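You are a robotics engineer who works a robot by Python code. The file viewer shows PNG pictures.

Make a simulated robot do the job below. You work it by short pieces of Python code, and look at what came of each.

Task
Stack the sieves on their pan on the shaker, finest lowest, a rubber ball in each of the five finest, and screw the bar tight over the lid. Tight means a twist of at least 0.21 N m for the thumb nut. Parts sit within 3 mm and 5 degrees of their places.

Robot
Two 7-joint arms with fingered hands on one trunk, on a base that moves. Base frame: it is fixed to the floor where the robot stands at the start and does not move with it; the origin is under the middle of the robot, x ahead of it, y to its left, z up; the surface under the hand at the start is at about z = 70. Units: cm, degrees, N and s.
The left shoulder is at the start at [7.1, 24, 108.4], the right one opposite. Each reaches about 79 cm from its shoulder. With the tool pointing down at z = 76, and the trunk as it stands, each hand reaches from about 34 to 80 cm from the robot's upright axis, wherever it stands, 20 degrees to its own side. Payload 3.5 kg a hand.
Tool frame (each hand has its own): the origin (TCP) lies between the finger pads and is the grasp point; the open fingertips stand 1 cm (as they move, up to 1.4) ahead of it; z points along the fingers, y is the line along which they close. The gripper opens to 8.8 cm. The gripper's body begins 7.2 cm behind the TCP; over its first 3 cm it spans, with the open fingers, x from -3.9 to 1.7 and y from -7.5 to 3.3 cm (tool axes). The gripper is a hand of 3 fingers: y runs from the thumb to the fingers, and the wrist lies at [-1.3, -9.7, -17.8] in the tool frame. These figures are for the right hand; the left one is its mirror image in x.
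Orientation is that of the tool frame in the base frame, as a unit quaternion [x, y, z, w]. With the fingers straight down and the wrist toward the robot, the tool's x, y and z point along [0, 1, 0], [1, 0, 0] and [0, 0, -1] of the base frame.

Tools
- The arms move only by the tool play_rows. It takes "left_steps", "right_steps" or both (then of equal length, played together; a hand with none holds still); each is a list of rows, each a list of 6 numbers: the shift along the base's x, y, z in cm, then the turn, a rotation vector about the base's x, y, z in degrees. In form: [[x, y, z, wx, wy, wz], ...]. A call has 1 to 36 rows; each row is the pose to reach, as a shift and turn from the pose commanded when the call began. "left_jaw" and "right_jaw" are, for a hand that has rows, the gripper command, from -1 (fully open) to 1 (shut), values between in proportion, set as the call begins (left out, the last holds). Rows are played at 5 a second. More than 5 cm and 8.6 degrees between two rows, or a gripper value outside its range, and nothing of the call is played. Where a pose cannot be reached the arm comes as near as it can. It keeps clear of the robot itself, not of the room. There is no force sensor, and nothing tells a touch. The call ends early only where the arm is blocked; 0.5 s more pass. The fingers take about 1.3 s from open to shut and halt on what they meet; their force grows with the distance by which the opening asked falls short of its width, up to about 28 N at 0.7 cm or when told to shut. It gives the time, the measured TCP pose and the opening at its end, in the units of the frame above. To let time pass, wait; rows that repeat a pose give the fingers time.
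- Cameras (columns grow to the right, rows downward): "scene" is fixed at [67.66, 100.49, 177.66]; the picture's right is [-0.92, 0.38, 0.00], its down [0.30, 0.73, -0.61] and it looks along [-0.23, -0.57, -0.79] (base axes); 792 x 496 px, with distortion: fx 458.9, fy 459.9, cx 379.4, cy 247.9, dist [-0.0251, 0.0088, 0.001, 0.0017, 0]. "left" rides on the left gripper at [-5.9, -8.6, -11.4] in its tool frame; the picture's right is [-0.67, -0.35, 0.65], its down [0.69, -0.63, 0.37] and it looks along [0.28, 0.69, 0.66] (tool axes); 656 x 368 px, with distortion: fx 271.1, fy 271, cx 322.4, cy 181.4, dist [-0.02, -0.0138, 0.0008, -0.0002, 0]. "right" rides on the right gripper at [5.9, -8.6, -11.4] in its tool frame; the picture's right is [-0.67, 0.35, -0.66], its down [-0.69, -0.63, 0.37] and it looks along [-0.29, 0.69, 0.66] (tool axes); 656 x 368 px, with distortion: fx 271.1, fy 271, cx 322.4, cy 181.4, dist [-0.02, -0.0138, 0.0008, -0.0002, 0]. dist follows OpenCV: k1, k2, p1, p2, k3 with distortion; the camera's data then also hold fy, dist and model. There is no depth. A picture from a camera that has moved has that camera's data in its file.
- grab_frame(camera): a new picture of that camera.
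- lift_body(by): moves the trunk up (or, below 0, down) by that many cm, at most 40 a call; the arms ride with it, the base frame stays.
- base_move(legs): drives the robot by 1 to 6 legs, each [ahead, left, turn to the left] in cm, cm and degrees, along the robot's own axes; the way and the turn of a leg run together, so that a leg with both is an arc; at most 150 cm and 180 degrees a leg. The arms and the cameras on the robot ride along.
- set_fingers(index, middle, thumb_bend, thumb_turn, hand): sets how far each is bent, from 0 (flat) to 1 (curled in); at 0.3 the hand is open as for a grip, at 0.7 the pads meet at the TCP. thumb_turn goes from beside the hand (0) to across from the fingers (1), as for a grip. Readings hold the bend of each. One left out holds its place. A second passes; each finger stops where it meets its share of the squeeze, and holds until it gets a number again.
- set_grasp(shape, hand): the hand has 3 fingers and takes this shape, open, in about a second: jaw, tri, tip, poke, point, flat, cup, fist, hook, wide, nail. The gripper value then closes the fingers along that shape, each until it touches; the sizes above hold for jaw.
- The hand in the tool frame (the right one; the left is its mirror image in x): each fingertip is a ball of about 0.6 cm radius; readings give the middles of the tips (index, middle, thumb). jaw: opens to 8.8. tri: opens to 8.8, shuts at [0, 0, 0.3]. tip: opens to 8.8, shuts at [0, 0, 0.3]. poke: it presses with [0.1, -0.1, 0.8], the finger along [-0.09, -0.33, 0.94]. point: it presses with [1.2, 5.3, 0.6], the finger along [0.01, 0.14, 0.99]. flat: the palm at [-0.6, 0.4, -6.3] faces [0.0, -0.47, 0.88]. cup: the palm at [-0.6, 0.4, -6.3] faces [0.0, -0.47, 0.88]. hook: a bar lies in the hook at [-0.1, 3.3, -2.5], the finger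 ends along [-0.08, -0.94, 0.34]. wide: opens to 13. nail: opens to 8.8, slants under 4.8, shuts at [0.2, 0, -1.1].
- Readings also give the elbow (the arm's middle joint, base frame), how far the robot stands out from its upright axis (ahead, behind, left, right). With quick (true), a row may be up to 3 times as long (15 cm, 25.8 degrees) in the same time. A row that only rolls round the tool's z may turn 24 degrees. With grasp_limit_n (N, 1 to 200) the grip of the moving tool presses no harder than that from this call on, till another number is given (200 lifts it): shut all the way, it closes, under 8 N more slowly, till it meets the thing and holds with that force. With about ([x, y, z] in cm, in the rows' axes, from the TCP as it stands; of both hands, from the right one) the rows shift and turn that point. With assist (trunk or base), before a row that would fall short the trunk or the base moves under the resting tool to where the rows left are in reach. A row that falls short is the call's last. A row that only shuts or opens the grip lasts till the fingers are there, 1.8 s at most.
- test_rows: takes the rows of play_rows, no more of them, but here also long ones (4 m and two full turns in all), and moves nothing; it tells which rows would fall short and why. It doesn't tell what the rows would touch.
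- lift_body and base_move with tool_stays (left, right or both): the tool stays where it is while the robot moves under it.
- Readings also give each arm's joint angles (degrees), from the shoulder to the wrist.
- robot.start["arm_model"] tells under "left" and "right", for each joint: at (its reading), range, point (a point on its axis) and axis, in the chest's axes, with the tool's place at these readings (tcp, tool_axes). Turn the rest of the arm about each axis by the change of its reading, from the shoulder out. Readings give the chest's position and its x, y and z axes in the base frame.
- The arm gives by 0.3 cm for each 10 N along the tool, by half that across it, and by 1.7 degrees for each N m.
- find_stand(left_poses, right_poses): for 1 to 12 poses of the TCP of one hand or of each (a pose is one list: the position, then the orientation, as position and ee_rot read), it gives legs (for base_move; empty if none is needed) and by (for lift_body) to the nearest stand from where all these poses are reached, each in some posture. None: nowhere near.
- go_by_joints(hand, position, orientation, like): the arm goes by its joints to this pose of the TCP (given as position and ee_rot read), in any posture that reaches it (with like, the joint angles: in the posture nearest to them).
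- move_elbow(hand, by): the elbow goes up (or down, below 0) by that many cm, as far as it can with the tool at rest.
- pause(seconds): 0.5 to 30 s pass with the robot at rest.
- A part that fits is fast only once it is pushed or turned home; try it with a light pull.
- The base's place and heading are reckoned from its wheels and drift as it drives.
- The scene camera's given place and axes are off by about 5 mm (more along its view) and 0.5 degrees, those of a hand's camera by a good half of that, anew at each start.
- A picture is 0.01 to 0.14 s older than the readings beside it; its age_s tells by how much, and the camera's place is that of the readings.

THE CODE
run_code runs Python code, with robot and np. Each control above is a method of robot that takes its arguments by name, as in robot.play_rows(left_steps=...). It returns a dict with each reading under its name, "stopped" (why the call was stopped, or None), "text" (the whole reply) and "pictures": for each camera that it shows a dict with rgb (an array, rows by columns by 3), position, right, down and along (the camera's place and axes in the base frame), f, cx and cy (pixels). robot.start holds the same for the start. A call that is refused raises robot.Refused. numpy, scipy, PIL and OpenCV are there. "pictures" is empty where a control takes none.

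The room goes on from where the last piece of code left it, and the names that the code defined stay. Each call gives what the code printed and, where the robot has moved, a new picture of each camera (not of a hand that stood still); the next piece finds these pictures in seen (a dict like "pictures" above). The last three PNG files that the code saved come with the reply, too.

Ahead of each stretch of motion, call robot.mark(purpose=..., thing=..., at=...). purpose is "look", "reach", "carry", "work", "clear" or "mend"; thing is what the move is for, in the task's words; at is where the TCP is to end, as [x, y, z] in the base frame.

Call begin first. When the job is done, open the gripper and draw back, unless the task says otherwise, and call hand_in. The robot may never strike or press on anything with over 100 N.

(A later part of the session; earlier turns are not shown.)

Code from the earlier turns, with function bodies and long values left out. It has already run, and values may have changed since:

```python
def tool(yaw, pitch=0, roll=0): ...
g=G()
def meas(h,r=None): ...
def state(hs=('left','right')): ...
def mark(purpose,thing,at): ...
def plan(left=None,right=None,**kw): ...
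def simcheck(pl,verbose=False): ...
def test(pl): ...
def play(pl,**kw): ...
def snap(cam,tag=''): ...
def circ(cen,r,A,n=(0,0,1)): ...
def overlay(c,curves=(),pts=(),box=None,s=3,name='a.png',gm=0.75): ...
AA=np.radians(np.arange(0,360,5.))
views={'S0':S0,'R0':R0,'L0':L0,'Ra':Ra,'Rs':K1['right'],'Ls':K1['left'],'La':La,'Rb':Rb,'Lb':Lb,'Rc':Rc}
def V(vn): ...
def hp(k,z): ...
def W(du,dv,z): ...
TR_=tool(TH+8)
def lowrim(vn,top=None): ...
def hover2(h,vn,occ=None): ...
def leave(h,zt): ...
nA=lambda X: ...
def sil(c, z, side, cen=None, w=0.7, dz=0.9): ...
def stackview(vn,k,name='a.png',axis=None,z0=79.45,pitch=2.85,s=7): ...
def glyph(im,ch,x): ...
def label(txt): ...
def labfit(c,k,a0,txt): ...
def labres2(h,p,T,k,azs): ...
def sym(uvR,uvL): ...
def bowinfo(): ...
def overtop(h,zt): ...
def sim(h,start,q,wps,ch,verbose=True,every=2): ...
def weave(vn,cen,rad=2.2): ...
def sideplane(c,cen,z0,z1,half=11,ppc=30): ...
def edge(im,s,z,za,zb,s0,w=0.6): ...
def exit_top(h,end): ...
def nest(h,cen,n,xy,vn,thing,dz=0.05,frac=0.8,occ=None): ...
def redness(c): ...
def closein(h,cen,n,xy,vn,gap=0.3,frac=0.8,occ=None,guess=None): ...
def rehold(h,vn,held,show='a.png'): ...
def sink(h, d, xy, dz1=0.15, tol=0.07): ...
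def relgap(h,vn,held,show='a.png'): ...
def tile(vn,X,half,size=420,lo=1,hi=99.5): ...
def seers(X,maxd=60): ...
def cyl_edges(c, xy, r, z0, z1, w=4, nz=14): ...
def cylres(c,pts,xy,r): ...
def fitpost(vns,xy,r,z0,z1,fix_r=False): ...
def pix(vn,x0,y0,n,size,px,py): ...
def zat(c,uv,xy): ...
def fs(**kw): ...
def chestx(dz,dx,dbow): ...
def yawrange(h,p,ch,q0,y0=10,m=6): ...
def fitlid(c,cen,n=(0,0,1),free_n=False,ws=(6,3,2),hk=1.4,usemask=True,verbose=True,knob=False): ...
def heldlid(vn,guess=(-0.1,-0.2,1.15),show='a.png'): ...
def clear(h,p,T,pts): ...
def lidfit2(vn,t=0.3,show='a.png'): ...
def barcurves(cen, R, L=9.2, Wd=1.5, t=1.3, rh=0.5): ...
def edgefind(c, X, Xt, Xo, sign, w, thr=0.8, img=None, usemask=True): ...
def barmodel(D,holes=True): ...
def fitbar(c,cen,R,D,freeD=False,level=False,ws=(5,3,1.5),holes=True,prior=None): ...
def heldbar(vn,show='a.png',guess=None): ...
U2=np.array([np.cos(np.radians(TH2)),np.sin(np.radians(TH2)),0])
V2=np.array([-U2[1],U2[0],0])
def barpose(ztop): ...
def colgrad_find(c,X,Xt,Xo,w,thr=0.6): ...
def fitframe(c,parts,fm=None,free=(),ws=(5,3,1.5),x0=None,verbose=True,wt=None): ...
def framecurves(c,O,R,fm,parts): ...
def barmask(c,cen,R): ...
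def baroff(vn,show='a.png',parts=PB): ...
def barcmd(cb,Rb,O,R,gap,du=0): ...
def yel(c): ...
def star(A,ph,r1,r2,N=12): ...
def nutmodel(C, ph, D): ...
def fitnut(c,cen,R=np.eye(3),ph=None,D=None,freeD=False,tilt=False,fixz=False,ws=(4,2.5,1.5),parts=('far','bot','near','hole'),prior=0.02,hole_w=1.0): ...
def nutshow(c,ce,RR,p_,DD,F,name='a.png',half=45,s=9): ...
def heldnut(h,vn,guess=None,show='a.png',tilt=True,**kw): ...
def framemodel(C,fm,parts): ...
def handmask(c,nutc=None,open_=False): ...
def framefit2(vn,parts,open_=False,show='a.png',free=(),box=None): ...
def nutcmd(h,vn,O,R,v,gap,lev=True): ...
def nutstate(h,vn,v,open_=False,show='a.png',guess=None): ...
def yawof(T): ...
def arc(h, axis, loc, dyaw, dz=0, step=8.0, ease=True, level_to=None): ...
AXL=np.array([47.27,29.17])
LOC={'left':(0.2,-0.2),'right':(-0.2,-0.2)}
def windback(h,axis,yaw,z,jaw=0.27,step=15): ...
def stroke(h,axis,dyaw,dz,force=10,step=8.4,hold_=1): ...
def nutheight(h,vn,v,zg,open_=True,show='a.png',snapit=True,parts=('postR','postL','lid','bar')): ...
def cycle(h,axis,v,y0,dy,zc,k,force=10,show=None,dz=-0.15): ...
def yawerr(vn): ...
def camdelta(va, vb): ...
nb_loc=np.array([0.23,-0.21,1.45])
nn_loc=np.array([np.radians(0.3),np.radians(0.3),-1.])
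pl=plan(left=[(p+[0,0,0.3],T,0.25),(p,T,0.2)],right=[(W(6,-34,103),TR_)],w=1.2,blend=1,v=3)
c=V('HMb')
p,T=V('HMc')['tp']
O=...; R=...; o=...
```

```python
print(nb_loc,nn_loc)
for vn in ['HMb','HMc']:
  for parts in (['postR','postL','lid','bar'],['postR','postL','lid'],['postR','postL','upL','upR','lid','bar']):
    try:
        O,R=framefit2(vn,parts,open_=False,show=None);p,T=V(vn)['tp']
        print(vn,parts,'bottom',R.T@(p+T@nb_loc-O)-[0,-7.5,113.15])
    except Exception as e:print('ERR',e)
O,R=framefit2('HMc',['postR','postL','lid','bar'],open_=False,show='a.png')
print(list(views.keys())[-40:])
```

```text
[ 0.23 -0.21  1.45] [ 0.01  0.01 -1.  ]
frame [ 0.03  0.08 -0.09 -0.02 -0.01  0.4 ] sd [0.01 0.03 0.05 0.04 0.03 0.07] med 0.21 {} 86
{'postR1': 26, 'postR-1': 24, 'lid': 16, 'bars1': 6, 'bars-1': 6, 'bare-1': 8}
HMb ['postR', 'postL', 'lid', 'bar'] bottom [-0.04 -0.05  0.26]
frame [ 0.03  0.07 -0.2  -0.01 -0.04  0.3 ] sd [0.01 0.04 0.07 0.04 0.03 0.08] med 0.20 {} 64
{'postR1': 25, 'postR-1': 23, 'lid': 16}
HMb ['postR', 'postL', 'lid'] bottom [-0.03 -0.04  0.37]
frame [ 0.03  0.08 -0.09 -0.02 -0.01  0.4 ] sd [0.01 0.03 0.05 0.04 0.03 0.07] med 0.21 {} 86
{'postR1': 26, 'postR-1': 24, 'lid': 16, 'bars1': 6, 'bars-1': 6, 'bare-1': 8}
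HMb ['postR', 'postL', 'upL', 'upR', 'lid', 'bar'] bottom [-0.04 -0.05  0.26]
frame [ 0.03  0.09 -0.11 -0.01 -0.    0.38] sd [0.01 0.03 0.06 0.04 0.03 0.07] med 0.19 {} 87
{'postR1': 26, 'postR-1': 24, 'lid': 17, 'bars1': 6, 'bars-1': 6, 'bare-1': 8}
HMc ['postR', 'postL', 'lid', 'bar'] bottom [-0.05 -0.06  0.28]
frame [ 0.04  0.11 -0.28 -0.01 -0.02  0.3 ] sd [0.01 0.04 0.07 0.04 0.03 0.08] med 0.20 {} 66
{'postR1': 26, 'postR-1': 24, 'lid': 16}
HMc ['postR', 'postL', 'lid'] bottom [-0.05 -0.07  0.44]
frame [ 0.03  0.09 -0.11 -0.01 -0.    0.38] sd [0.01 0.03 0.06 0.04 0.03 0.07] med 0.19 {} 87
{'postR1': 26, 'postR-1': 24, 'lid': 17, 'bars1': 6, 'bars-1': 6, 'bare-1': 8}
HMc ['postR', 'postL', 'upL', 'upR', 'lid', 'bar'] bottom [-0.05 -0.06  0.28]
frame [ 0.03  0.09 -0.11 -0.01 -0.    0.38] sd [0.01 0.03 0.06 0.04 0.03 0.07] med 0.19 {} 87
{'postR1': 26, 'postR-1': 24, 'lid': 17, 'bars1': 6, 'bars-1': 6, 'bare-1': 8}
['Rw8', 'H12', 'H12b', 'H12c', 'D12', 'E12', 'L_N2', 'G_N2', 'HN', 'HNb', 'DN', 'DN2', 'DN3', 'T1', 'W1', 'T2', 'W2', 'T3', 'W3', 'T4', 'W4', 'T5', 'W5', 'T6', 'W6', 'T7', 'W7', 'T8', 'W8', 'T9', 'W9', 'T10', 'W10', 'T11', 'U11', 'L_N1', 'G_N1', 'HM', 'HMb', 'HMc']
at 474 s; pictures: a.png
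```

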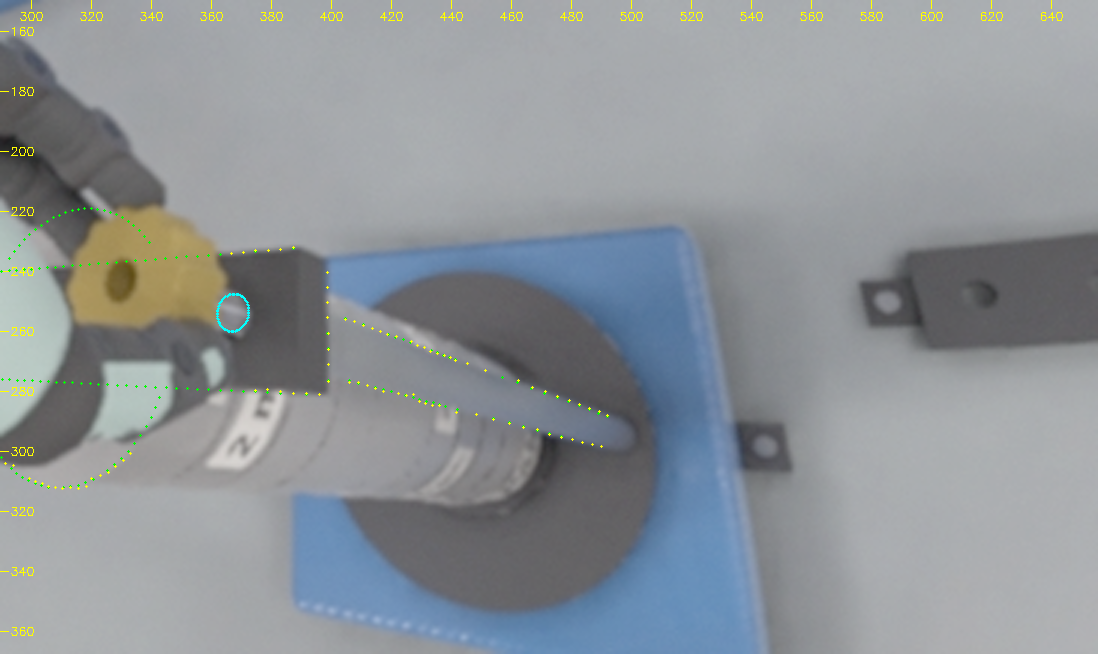

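```python
p0,T0=g.cmd['left'];d=0.03*np.r_[U2[:2],0]+0.05*np.r_[V2[:2],0]
mark('carry','thumb nut',p0+d+[0,0,-1.45])
pl={'left':[(p0+d+[0,0,-z],T0) for z in (0.1,0.3,0.55,0.8,0.95)]}
play(pl)
o,O,R=nutstate('left','DM',-7.5);p,T=V('DM')['tp'];print('bottom',R.T@(p+T@nb_loc-O)-[0,-7.5,113.15]);print(g.last['left_fingertips'],g.last['left_width'])
```

```text
DM nut [ 49.86  14.43 114.05] tilt [0.03 2.12] tool [ 0.19 -0.35 -0.31] [2.05 1.61] phase tool 2.2 world 17.4 0.15 [43, 29, 8, 24]
frame [ 0.06  0.16 -0.14 -0.01  0.01  0.35] sd [0.01 0.04 0.07 0.04 0.03 0.07] med 0.22 {} 81
{'postR1': 26, 'postR-1': 27, 'lid': 12, 'bars1': 4, 'bars-1': 4, 'bare-1': 8}
nut top in frame [ -0.08  -0.17 114.2 ] TCP in frame [  0.32  -0.12 113.88]
bottom [ 0.01 -0.04 -0.72]
[[-0.42, 1.43, 0.29], [0.99, 1.5, 0.35], [-0.1, -2.02, 0.17]] 2.27
at 475 s; pictures: scene, left, a.png
```

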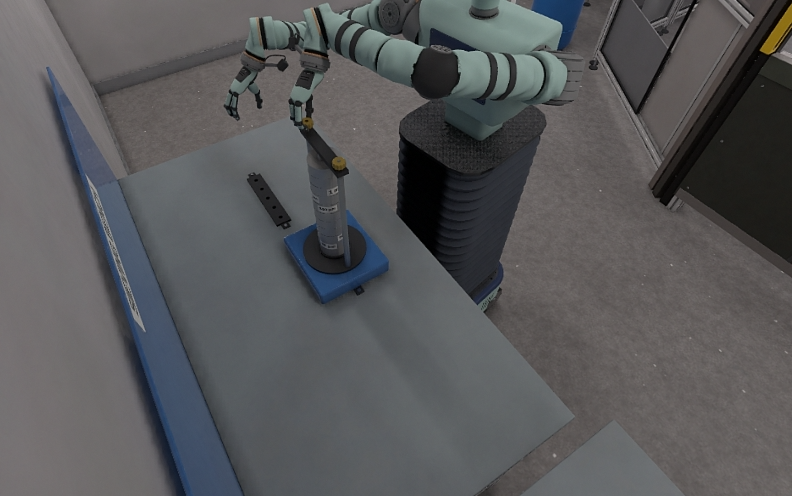

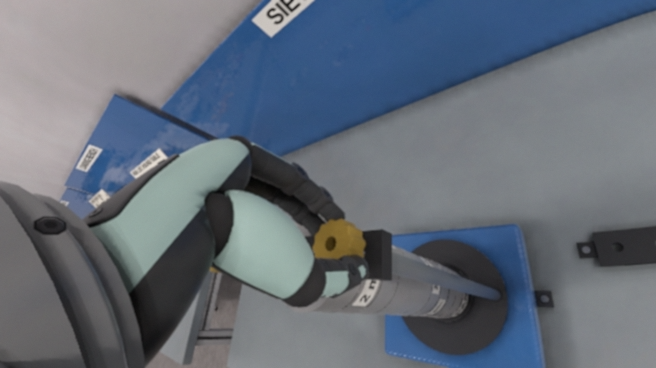

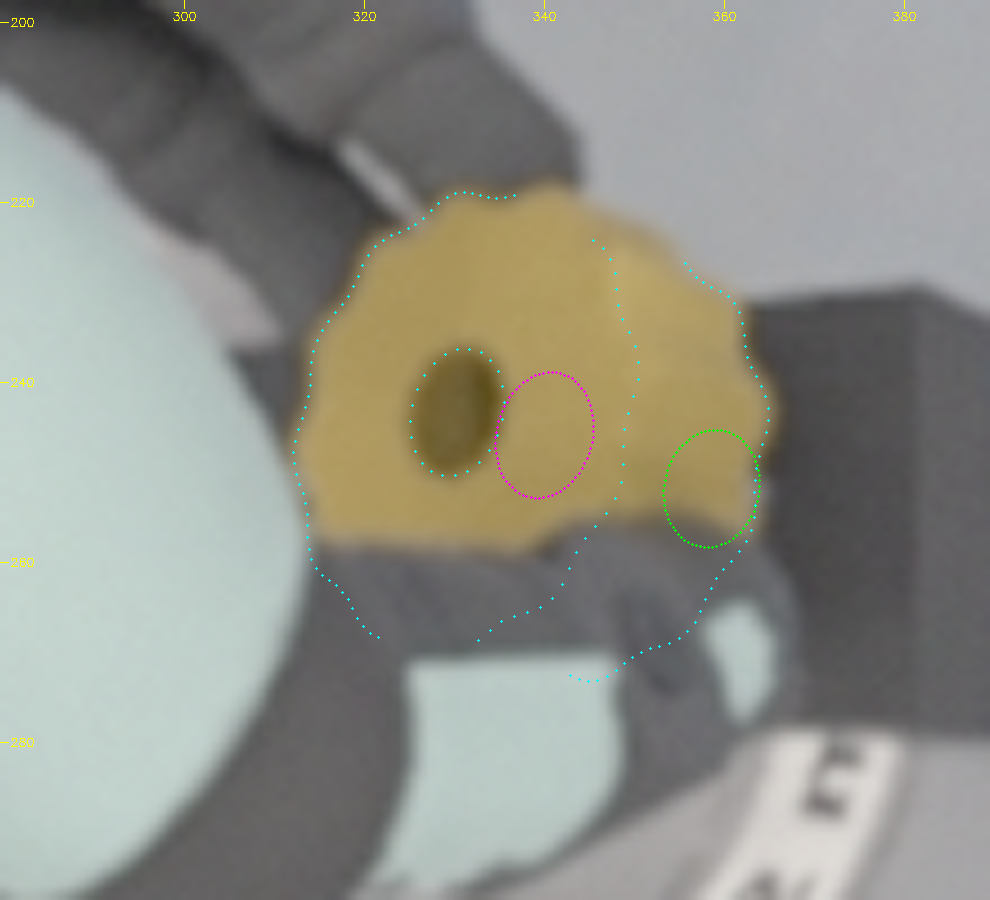

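```python
p0,T0=g.cmd['left']
play({'left':[(p0+[0,0,-z],T0) for z in (0.2,0.45,0.6)]})
o,O,R=nutstate('left','DM2',-7.5);p,T=V('DM2')['tp'];print('bottom',R.T@(p+T@nb_loc-O)-[0,-7.5,113.15]);print(g.last['left_fingertips'],g.last['left_width'],g.cmd['left'][0],meas('left')[0])
print('axis in cmd terms',g.cmd['left'][0]+T0@np.array([0.23,-0.22,0]), 'frame',O+R@[0,-7.5,113.15])
```

```text
DM2 nut [ 49.83  14.3  113.76] tilt [0.55 1.01] tool [ 0.09 -0.41 -0.42] [0.81 1.2 ] phase tool 1.9 world 17.1 0.14 [44, 29, 3, 24]
frame [ 0.02  0.16 -0.15 -0.02 -0.    0.35] sd [0.01 0.03 0.05 0.04 0.03 0.07] med 0.24 {} 81
{'postR1': 25, 'postR-1': 27, 'lid': 15, 'bars1': 3, 'bars-1': 3, 'bare-1': 8}
nut top in frame [ -0.1   -0.31 113.91] TCP in frame [  0.29  -0.14 113.49]
bottom [-0.02 -0.06 -1.11]
[[-0.47, 1.4, 0.33], [0.99, 1.5, 0.35], [-0.1, -2.02, 0.17]] 2.2 [ 50.17  14.56 113.1 ] [ 50.17  14.53 113.43]
axis in cmd terms [ 49.86  14.56 113.1 ] frame [ 49.87  14.62 113.01]
at 476 s; pictures: scene, left, a.png
```

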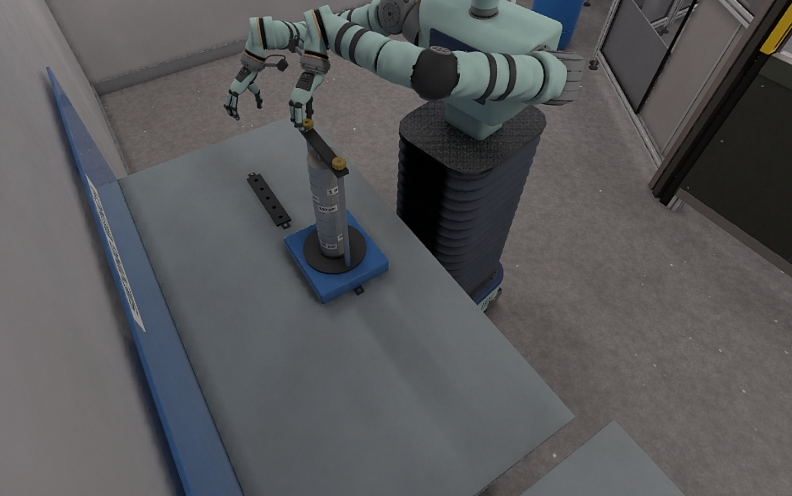

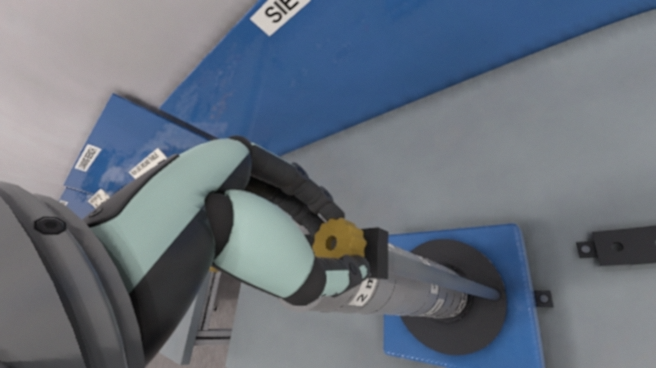

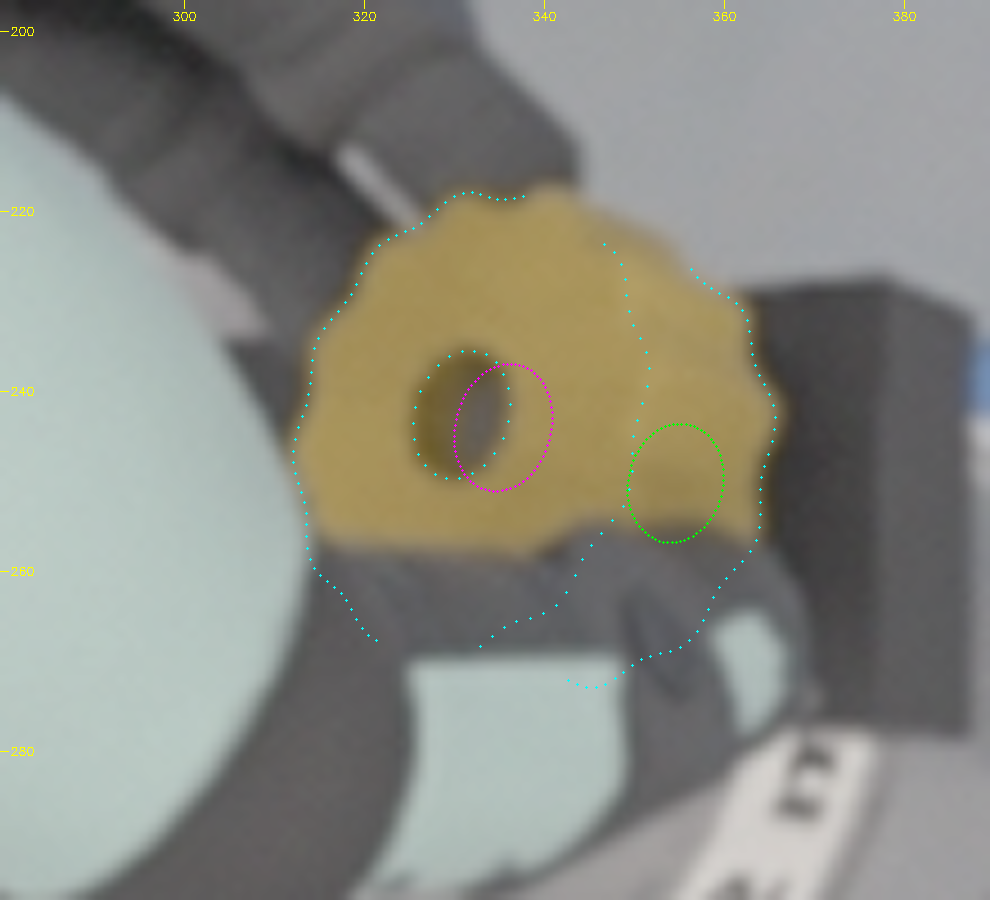

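```python
AXR=np.array([49.85,14.54])
pl=arc('left',AXR,(0.23,-0.22),-145,dz=0.02)
print(test(pl));simcheck(pl)
mark('work','thumb nut',pl['left'][-1][0])
play(pl)
state(['left']);views['S1']=snap('left','S');print(g.last['left_fingertips'])
print(nutheight('left','S1',-7.5,113.55,open_=False,snapit=False))
```

```text
True
left rows 21 post clr 2.9@0 zmin 111.8 err 0.0 margin 21 q [  89.    7.  -38.   55.  133. -115.  -18.] elb [ 29.  37. 121.]
left [ 49.48  14.37 113.24] w 2.07 q [  89.    7.  -38.   56.  132. -116.  -17.] elb [ 29.  37. 121.]  err [-0.11  0.01  0.12] [-0.1   0.29  0.36]
t 480.6 chest [1.89, 9.9, 121.84] base [2.42, 9.93, 20.6]
[[-0.47, 1.4, 0.33], [0.99, 1.5, 0.35], [-0.05, -1.92, 0.19]]
S1 yaw -100 top z 113.53 side 0.06 free [ -0.11   0.16 113.74] phase 9.1 fit 0.25 | nut in tool [ 0.35 -0.11 -0.08] t 480.6
(np.float64(113.53245760267126), np.float64(9.106501567766925), array([ 0.35, -0.11, -0.08]))
at 481 s; pictures: scene, left, a.png
```

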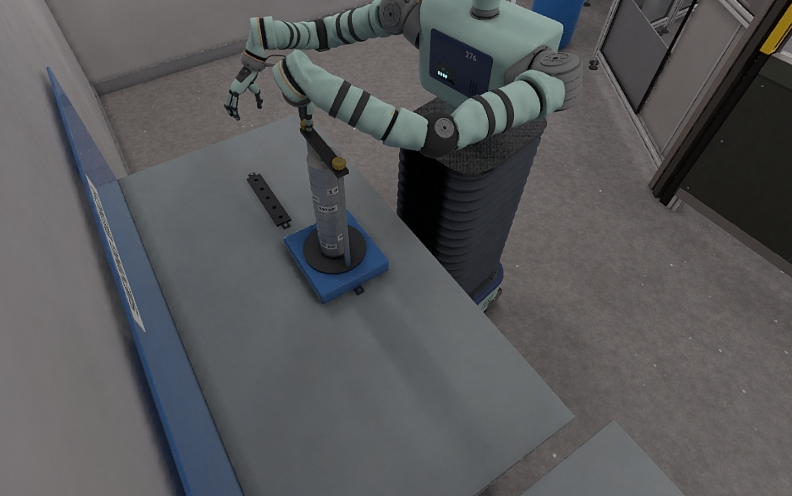

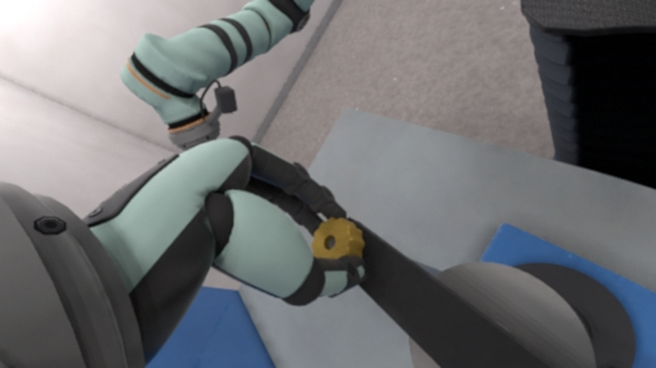

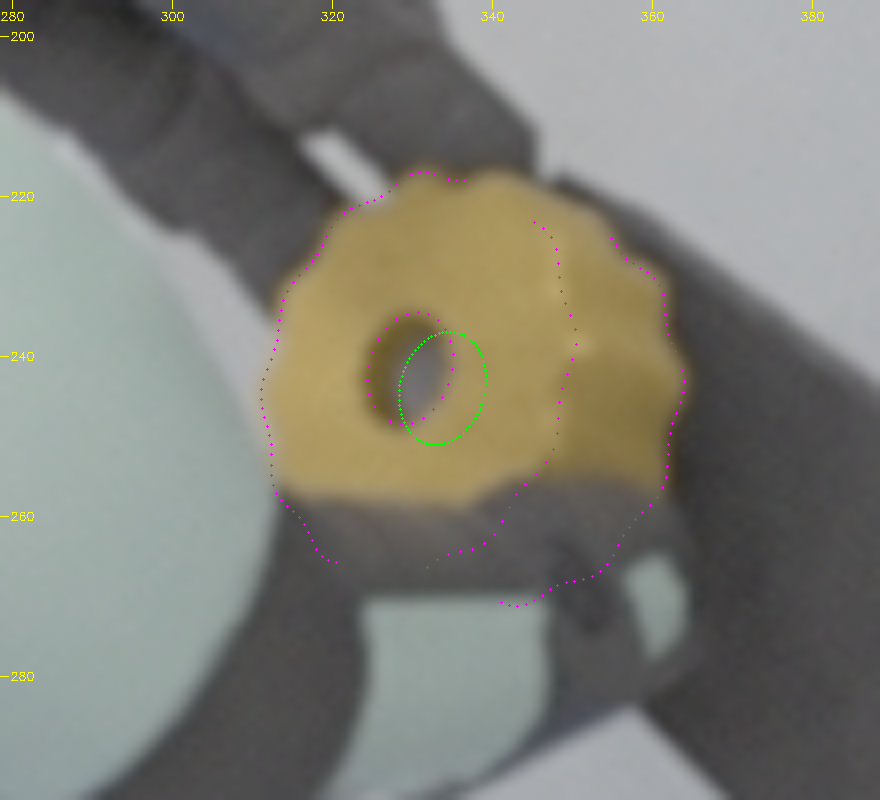

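```python
windback('left',AXR,48,113.1)
print(nutheight('left','X1',-7.5,113.5,show=None))
k=2
print(cycle('left',AXR,-7.5,48,-155,113.05,'%d'%k if False else 20+k,force=12,dz=-0.08));k+=1
print(cycle('left',AXR,-7.5,48,-155,113.0,20+k,force=12,dz=-0.08,show='a.png'));k+=1
state(['left'])
```

```text
X1 yaw 48 top z 113.39 side 0.01 free [ -0.03  -0.13 113.54] phase 8.5 fit 0.22 | nut in tool [ 0.09 -0.31 -0.38] t 484.7
(np.float64(113.39223937657165), np.float64(8.467092008654431), array([ 0.09, -0.31, -0.38]))
stroke 22 err [-0.04  0.01  0.16] w 1.75 [[-0.67, 1.34, 0.4], [1.03, 1.49, 0.45], [-0.04, -2.01, 0.37]]
W22 yaw 48 top z 113.37 side 0.00 free [ -0.04  -0.16 113.55] phase 6.7 fit 0.28 | nut in tool [ 0.21 -0.24 -0.31] t 494.5
(np.float64(113.36854561939474), np.float64(6.734273605565128), array([ 0.21, -0.24, -0.31]))
stroke 23 err [-0.01  0.01  0.09] w 2.03 [[-0.65, 1.48, 0.25], [0.88, 1.57, 0.33], [-0.02, -1.91, 0.22]]
W23 yaw 48 top z 113.36 side 0.01 free [ -0.06  -0.22 113.61] phase 2.5 fit 0.28 | nut in tool [ 0.32 -0.28 -0.12] t 504.5
(np.float64(113.35978991532082), np.float64(2.508976034313088), array([ 0.32, -0.28, -0.12]))
left [ 50.4   14.52 113.09] w 4.71 q [ 114.    8.  -78.   72.  119. -126.  156.] elb [ 28.  33. 132.]  err [ 0.27 -0.03  0.09] [-0.17  0.19  0.16]
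t 504.5 chest [2.1, 9.89, 121.84] base [2.42, 9.93, 20.6]
at 505 s; pictures: scene, left, a.png
```

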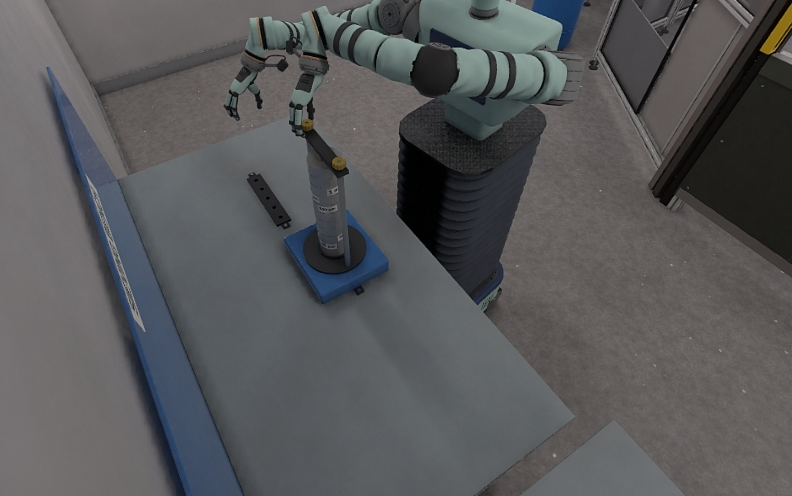

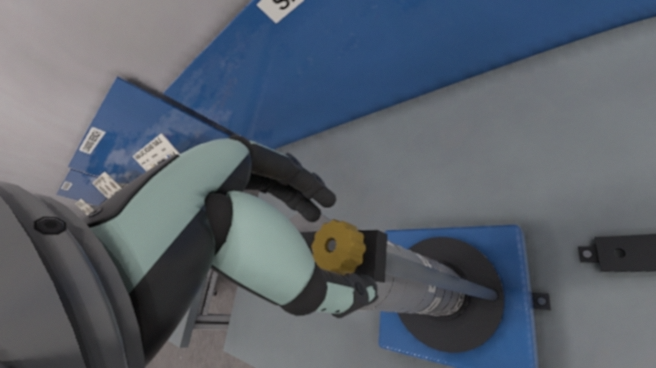

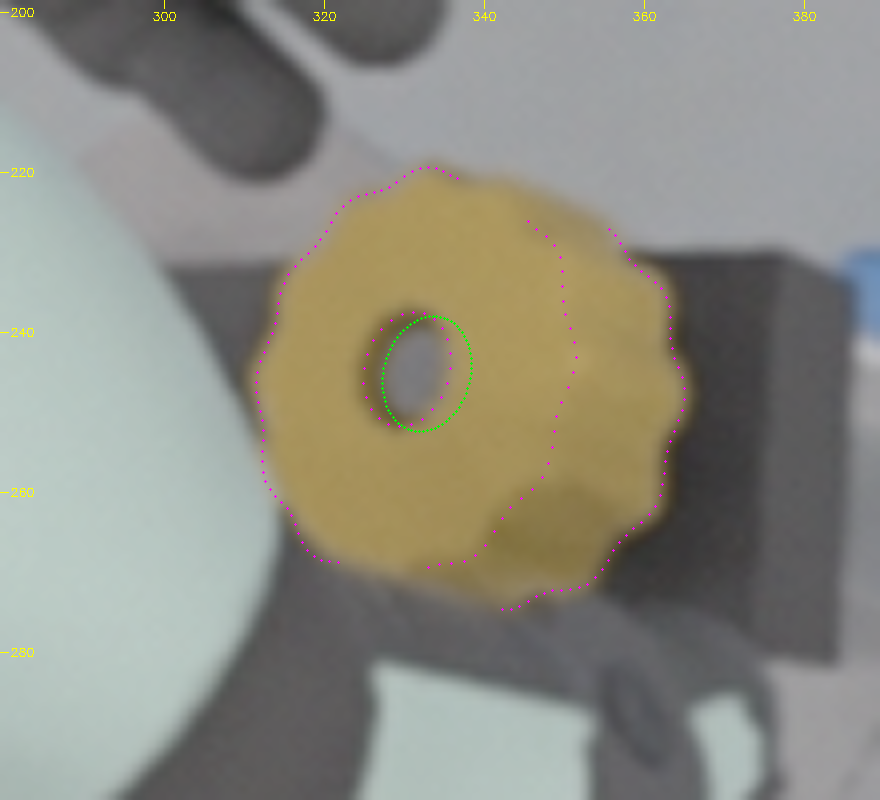

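```python
def cyc2(h,axis,v,y0,dy,zc,k,force=15,dz=-0.08,show=None):
    stroke(h,axis,dy,dz,force);e=meas(h)[0]-g.cmd[h][0];views['T%d'%k]=snap(h,'T');ft=np.array(g.last[h+'_fingertips'])
    print('stroke',k,'err',e,'w',g.last[h+'_width'],ft.tolist())
    if abs(ft[2,0])>0.45:print('drag');return True
    windback(h,axis,y0,zc);nutheight(h,'W%d'%k,v,zc+0.4,show=show);return False
for zc in (112.95,112.9,112.85):
    sn=cyc2('left',AXR,-7.5,48,-155,zc,20+k,show='a.png');k+=1
    if sn:break
print(k,sn)
```

```text
stroke 24 err [-0.14 -0.16  0.16] w 1.55 [[-0.51, 1.25, 0.45], [0.88, 1.41, 0.43], [-0.17, -2.0, 0.21]]
W24 yaw 48 top z 113.23 side 0.00 free [ -0.03  -0.13 113.39] phase 26.9 fit 0.24 | nut in tool [ 0.11 -0.29 -0.25] t 514.7
stroke 25 err [ 0.04 -0.06  0.07] w 1.95 [[-0.42, 1.47, 0.31], [0.97, 1.35, 0.31], [0.1, -1.88, 0.18]]
W25 yaw 48 top z 113.19 side 0.01 free [ -0.02  -0.13 113.34] phase 24.8 fit 0.25 | nut in tool [ 0.14 -0.35 -0.32] t 524.9
stroke 26 err [-0.04 -0.08  0.16] w 1.77 [[-0.63, 1.19, 0.3], [0.9, 1.3, 0.38], [-0.14, -2.03, 0.25]]
W26 yaw 48 top z 113.09 side 0.03 free [  0.01  -0.06 113.15] phase 16.0 fit 0.29 | nut in tool [ 0.15 -0.41 -0.5 ] t 535.2
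7 False
at 535 s; pictures: scene, left, a.png
```

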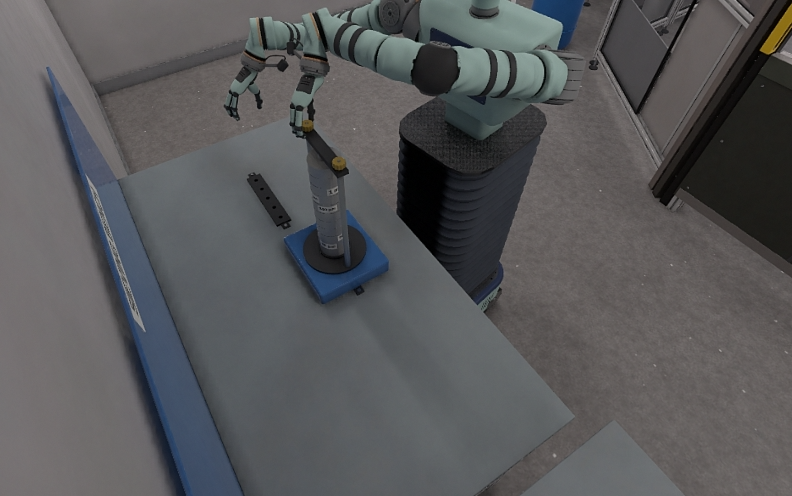

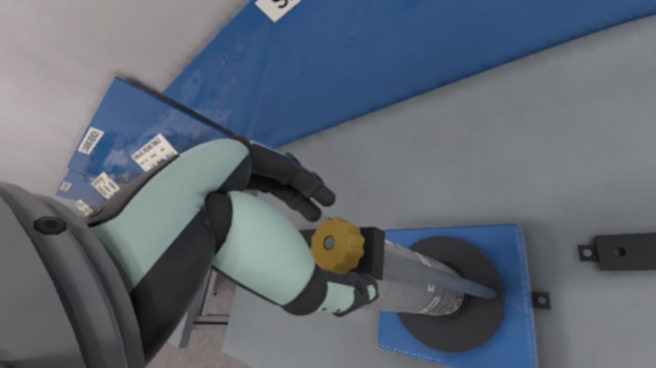

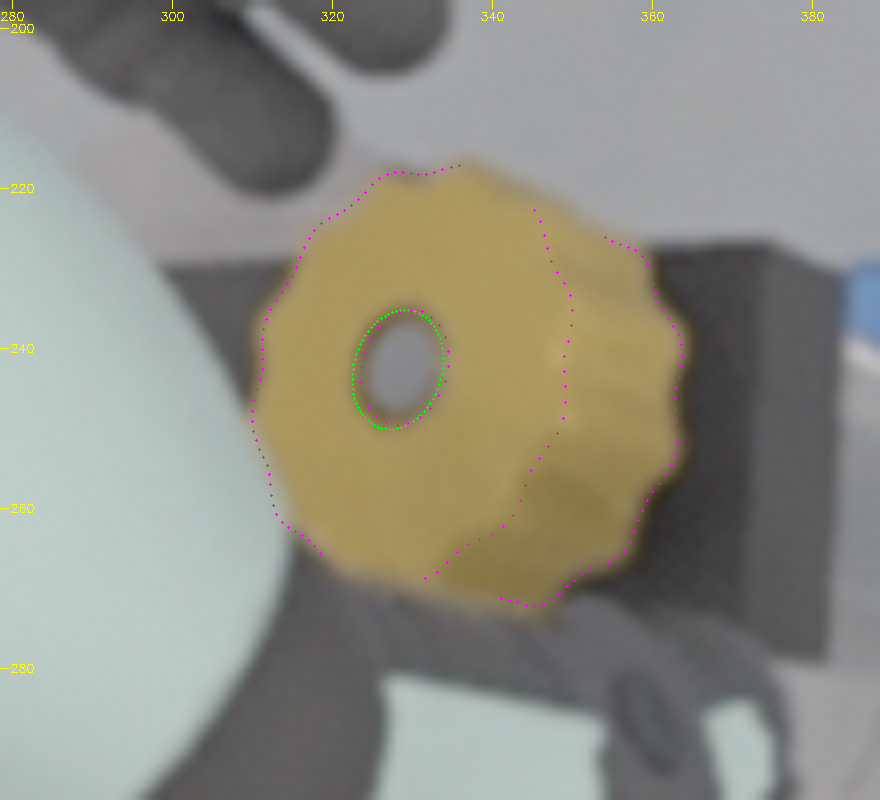

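```python
for zc in (112.8,112.75,112.7):
    sn=cyc2('left',AXR,-7.5,48,-155,zc,20+k,show='a.png');k+=1
    if sn:break
print(k,sn)
```

```text
stroke 27 err [-0.13 -0.03  0.  ] w 1.83 [[-0.66, 1.28, 0.37], [1.02, 1.47, 0.39], [-0.01, -1.9, 0.2]]
W27 yaw 48 top z 113.07 side 0.00 free [ -0.04  -0.13 113.22] phase 20.0 fit 0.21 | nut in tool [-0.04 -0.36 -0.35] t 545.0
stroke 28 err [ 0.09 -0.13  0.09] w 1.77 [[-0.53, 1.39, 0.33], [0.98, 1.31, 0.38], [0.06, -1.97, 0.35]]
W28 yaw 48 top z 113.00 side 0.00 free [ -0.02  -0.08 113.09] phase 14.6 fit 0.20 | nut in tool [ 0.05 -0.38 -0.4 ] t 555.3
stroke 29 err [ 0.05 -0.24 -0.04] w 1.65 [[-0.45, 1.34, 0.38], [0.86, 1.4, 0.29], [-0.11, -2.05, 0.14]]
W29 yaw 48 top z 112.96 side 0.00 free [ -0.02  -0.09 113.06] phase 14.0 fit 0.23 | nut in tool [ 0.11 -0.38 -0.23] t 565.2
10 False
at 565 s; pictures: scene, a.png
```

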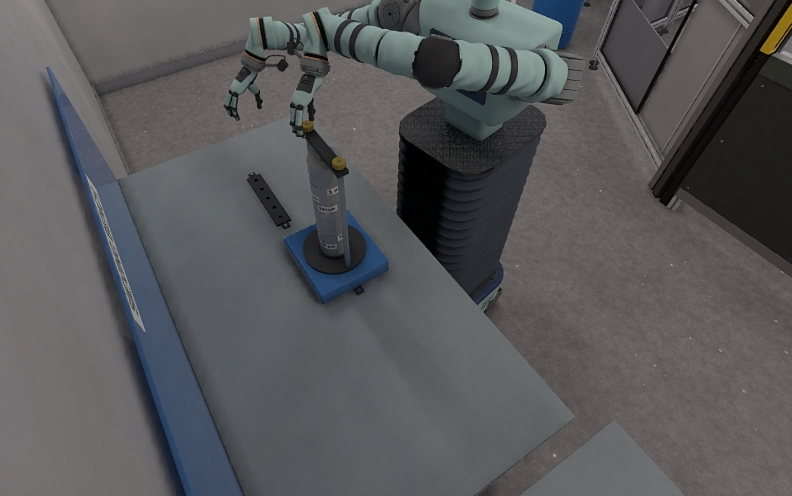

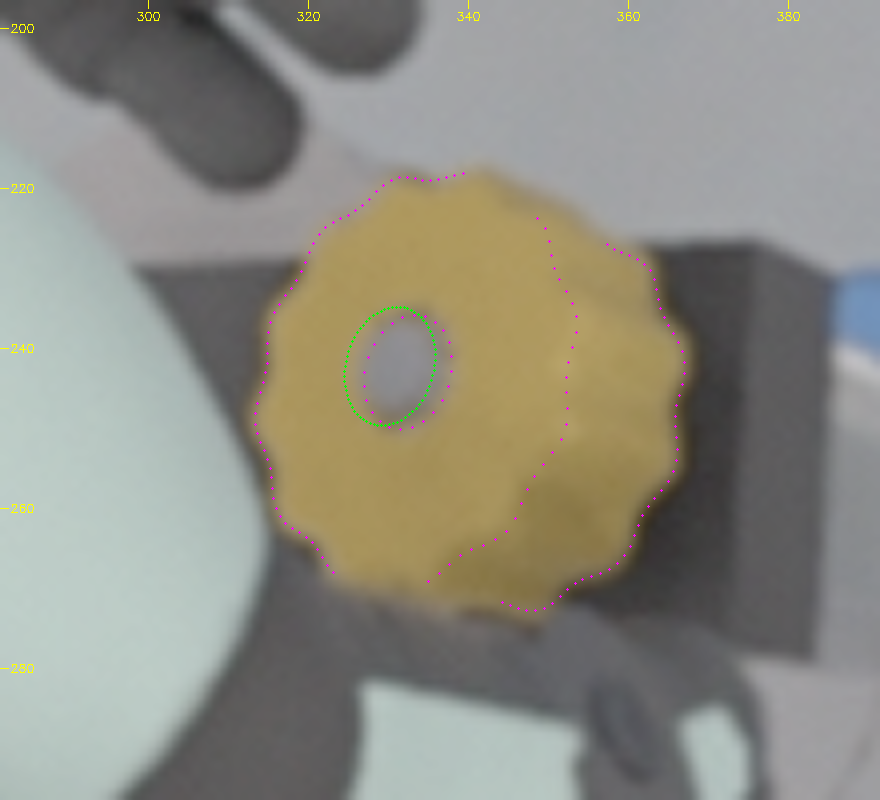

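```python
for zc in (112.65,112.62):
    sn=cyc2('left',AXR,-7.5,48,-155,zc,20+k,show='a.png');k+=1
    if sn:break
print(k,sn);state(['left'])
```

```text
stroke 30 err [ 0.02 -0.03  0.15] w 2.08 [[-0.49, 1.36, 0.36], [0.96, 1.27, 0.27], [-0.35, -1.9, 0.18]]
W30 yaw 48 top z 112.93 side 0.01 free [ -0.01  -0.1  113.03] phase 9.4 fit 0.24 | nut in tool [ 0.05 -0.42 -0.4 ] t 575.3
stroke 31 err [-0.37 -0.55  0.14] w 0.91 [[-0.35, 0.74, 0.3], [0.96, 1.01, 0.34], [-1.21, 0.28, -0.43]]
drag
12 True
left [ 49.23  13.86 112.71] w 0.91 q [  92.    6.  -43.   50.  140. -117.  -26.] elb [ 29.  37. 122.]  err [-0.37 -0.55  0.14] [-0.36 -0.06 -0.36]
t 581.3 chest [1.73, 9.59, 121.86] base [2.41, 9.93, 20.6]
at 581 s; pictures: scene, left, a.png
```

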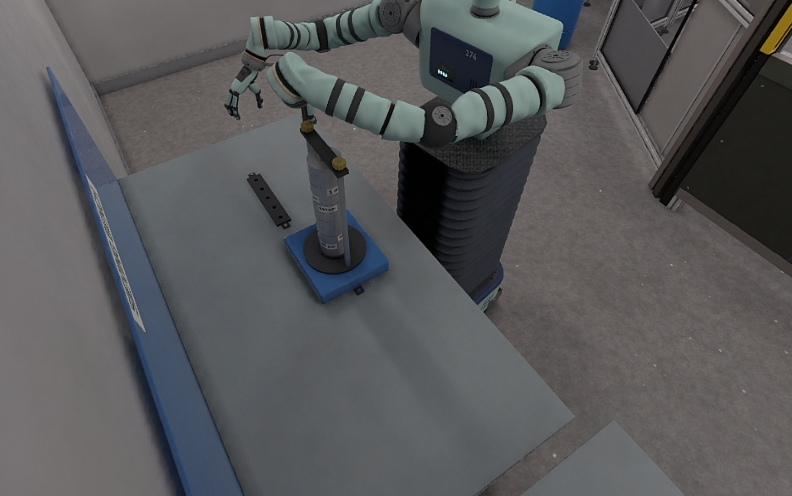

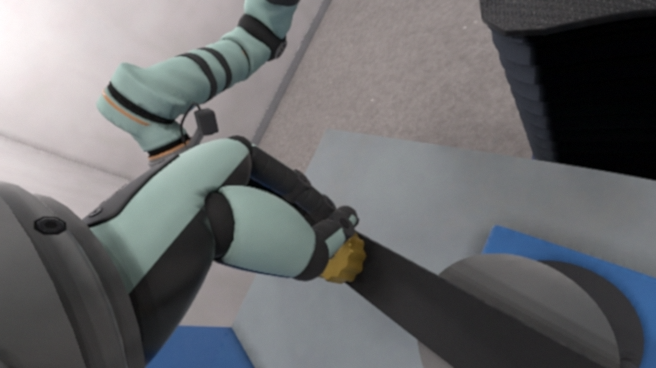

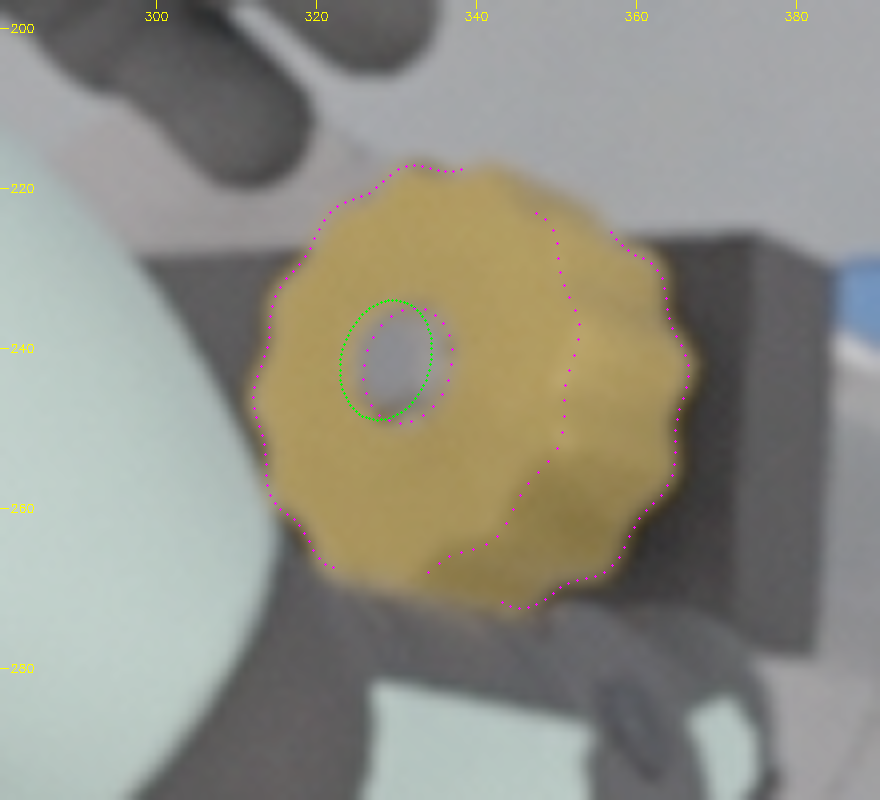

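```python
pL,TLc=g.cmd['left'];pR,TRc=g.cmd['right'];print(pL,yawof(TLc),pR,yawof(TRc))
def atnut(h,axis,yaw,z):
    T=tool(yaw);return (np.r_[axis[:2],z]-T@np.r_[LOC[h],0],T)
```

```text
[ 49.6   14.41 112.57] -106.99999999999999 [ 60.38 -10.6  103.  ] 18.0
at 581 s; pictures: none, as the robot has not moved
```

```python
pl1={'left':[(pL+[0,0,z],TLc) for z in (0.0,0.3,0.9,2.0,3.4,4.6)]}
simcheck(pl1);print(test(pl1))
old=dict(g.cmd);g.cmd['left']=pl1['left'][-1]
pa,Ta=atnut('right',AXR-[0.03,0.06],95,116.0)
pl2=plan(left=[(W(-2,10,118.5),tool(-88)),(np.array([41,49,112.]),tool(-55))],right=[(W(3,-22,114),tool(55)),(pa+[0,-2.5,1.8],tool(90)),(pa,Ta)])
simcheck(pl2);g.cmd.update(old)
print([np.round(np.linalg.norm(a[0]-b[0]),0) for a,b in zip(pl2['left'],pl2['right'])])
print([np.round(b[0],1).tolist() for b in pl2['right']])
plc={'left':pl1['left']+pl2['left'],'right':[g.cmd['right']]*6+pl2['right']};print(test(plc))
```

```text
left rows 6 post clr 3.0@0 zmin 111.3 err 0.0 margin 18 q [  98.    6.  -42.   43.  146. -122.  -24.] elb [ 29.  35. 126.]
True
left rows 13 post clr 2.9@6 zmin 110.7 err 0.0 margin 16 q [  60.   60.  -28.   90.  134. -104.   -4.] elb [ 10.  61. 118.]
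right rows 13 post clr 2.0@9 zmin 102.2 err 0.0 margin 29 q [  64.   44.  -20.  103.  128. -118.   27.] elb [ 44. -16. 115.]
[np.float64(31.0), np.float64(30.0), np.float64(31.0), np.float64(31.0), np.float64(32.0), np.float64(32.0), np.float64(33.0), np.float64(34.0), np.float64(34.0), np.float64(35.0), np.float64(36.0), np.float64(36.0), np.float64(36.0)]
[[60.2, -10.1, 103.5], [59.5, -8.6, 105.0], [58.5, -6.4, 107.1], [57.5, -4.2, 109.2], [56.6, -2.1, 111.3], [55.6, 0.1, 113.2], [54.4, 2.5, 114.6], [53.3, 4.9, 115.4], [52.1, 7.2, 116.2], [50.9, 9.5, 116.9], [50.0, 12.0, 117.1], [49.6, 14.0, 116.5], [49.6, 14.7, 116.0]]
True
at 581 s; pictures: scene
```

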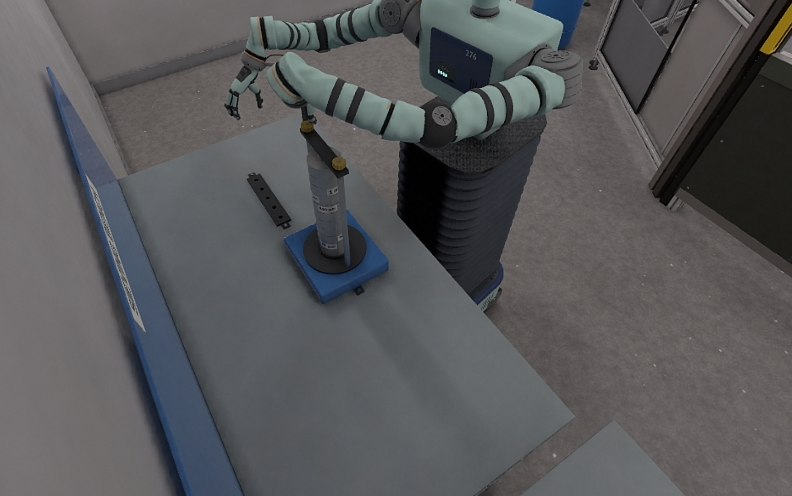

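```python
mark('clear','thumb nut',pl1['left'][-1][0])
play(pl1,left_jaw=0.27)
print(g.last['left_fingertips'])
mark('reach','thumb nut',pa+[0,0,-3.4])
play(pl2,right_jaw=0.27)
state()
print(nutheight('right','RA',-7.5,112.9))
c=V('RA');O,R=framefit2('RA',['postR','postL','lid','bar'],open_=True,show='b.png');print('stud in base by this view',O+R@[0,-7.5,113.15],O+R@[0,7.5,113.15])
```

```text
[[-0.54, 3.04, 0.21], [0.86, 2.93, 0.27], [0.01, -3.0, 0.33]]
left [ 40.94  48.88 112.27] w 4.77 q [  60.   60.  -26.   93.  134. -105.   -1.] elb [ 11.  61. 118.]  err [-0.06 -0.12  0.27] [ 0.07 -0.22  0.17]
right [ 49.6   14.54 115.93] w 4.71 q [  63.   46.  -20.  105.  129. -116.   26.] elb [ 44. -16. 116.]  err [-0.   -0.12 -0.07] [-0.21 -0.35  0.27]
t 588.3 chest [1.93, 10.18, 121.96] base [2.42, 9.93, 20.6]
RA yaw 95 top z 113.05 side 0.04 free [ -0.2   -0.17 113.41] phase 25.2 fit 0.20 | nut in tool [-0.27 -0.11  2.92] t 588.3
(np.float64(113.05496584190833), np.float64(25.172513609567684), array([-0.27, -0.11,  2.92]))
frame [-0.01  0.04 -0.02 -0.03  0.02  0.57] sd [0.01 0.02 0.03 0.04 0.03 0.04] med 0.17 {} 167
{'postR1': 25, 'postR-1': 24, 'postL-1': 3, 'lid': 41, 'bars1': 10, 'bars-1': 59, 'bare-1': 5}
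stud in base by this view [ 49.86  14.5  113.13] [ 47.17  29.26 113.12]
at 588 s; pictures: scene, right, left, a.png, b.png
```

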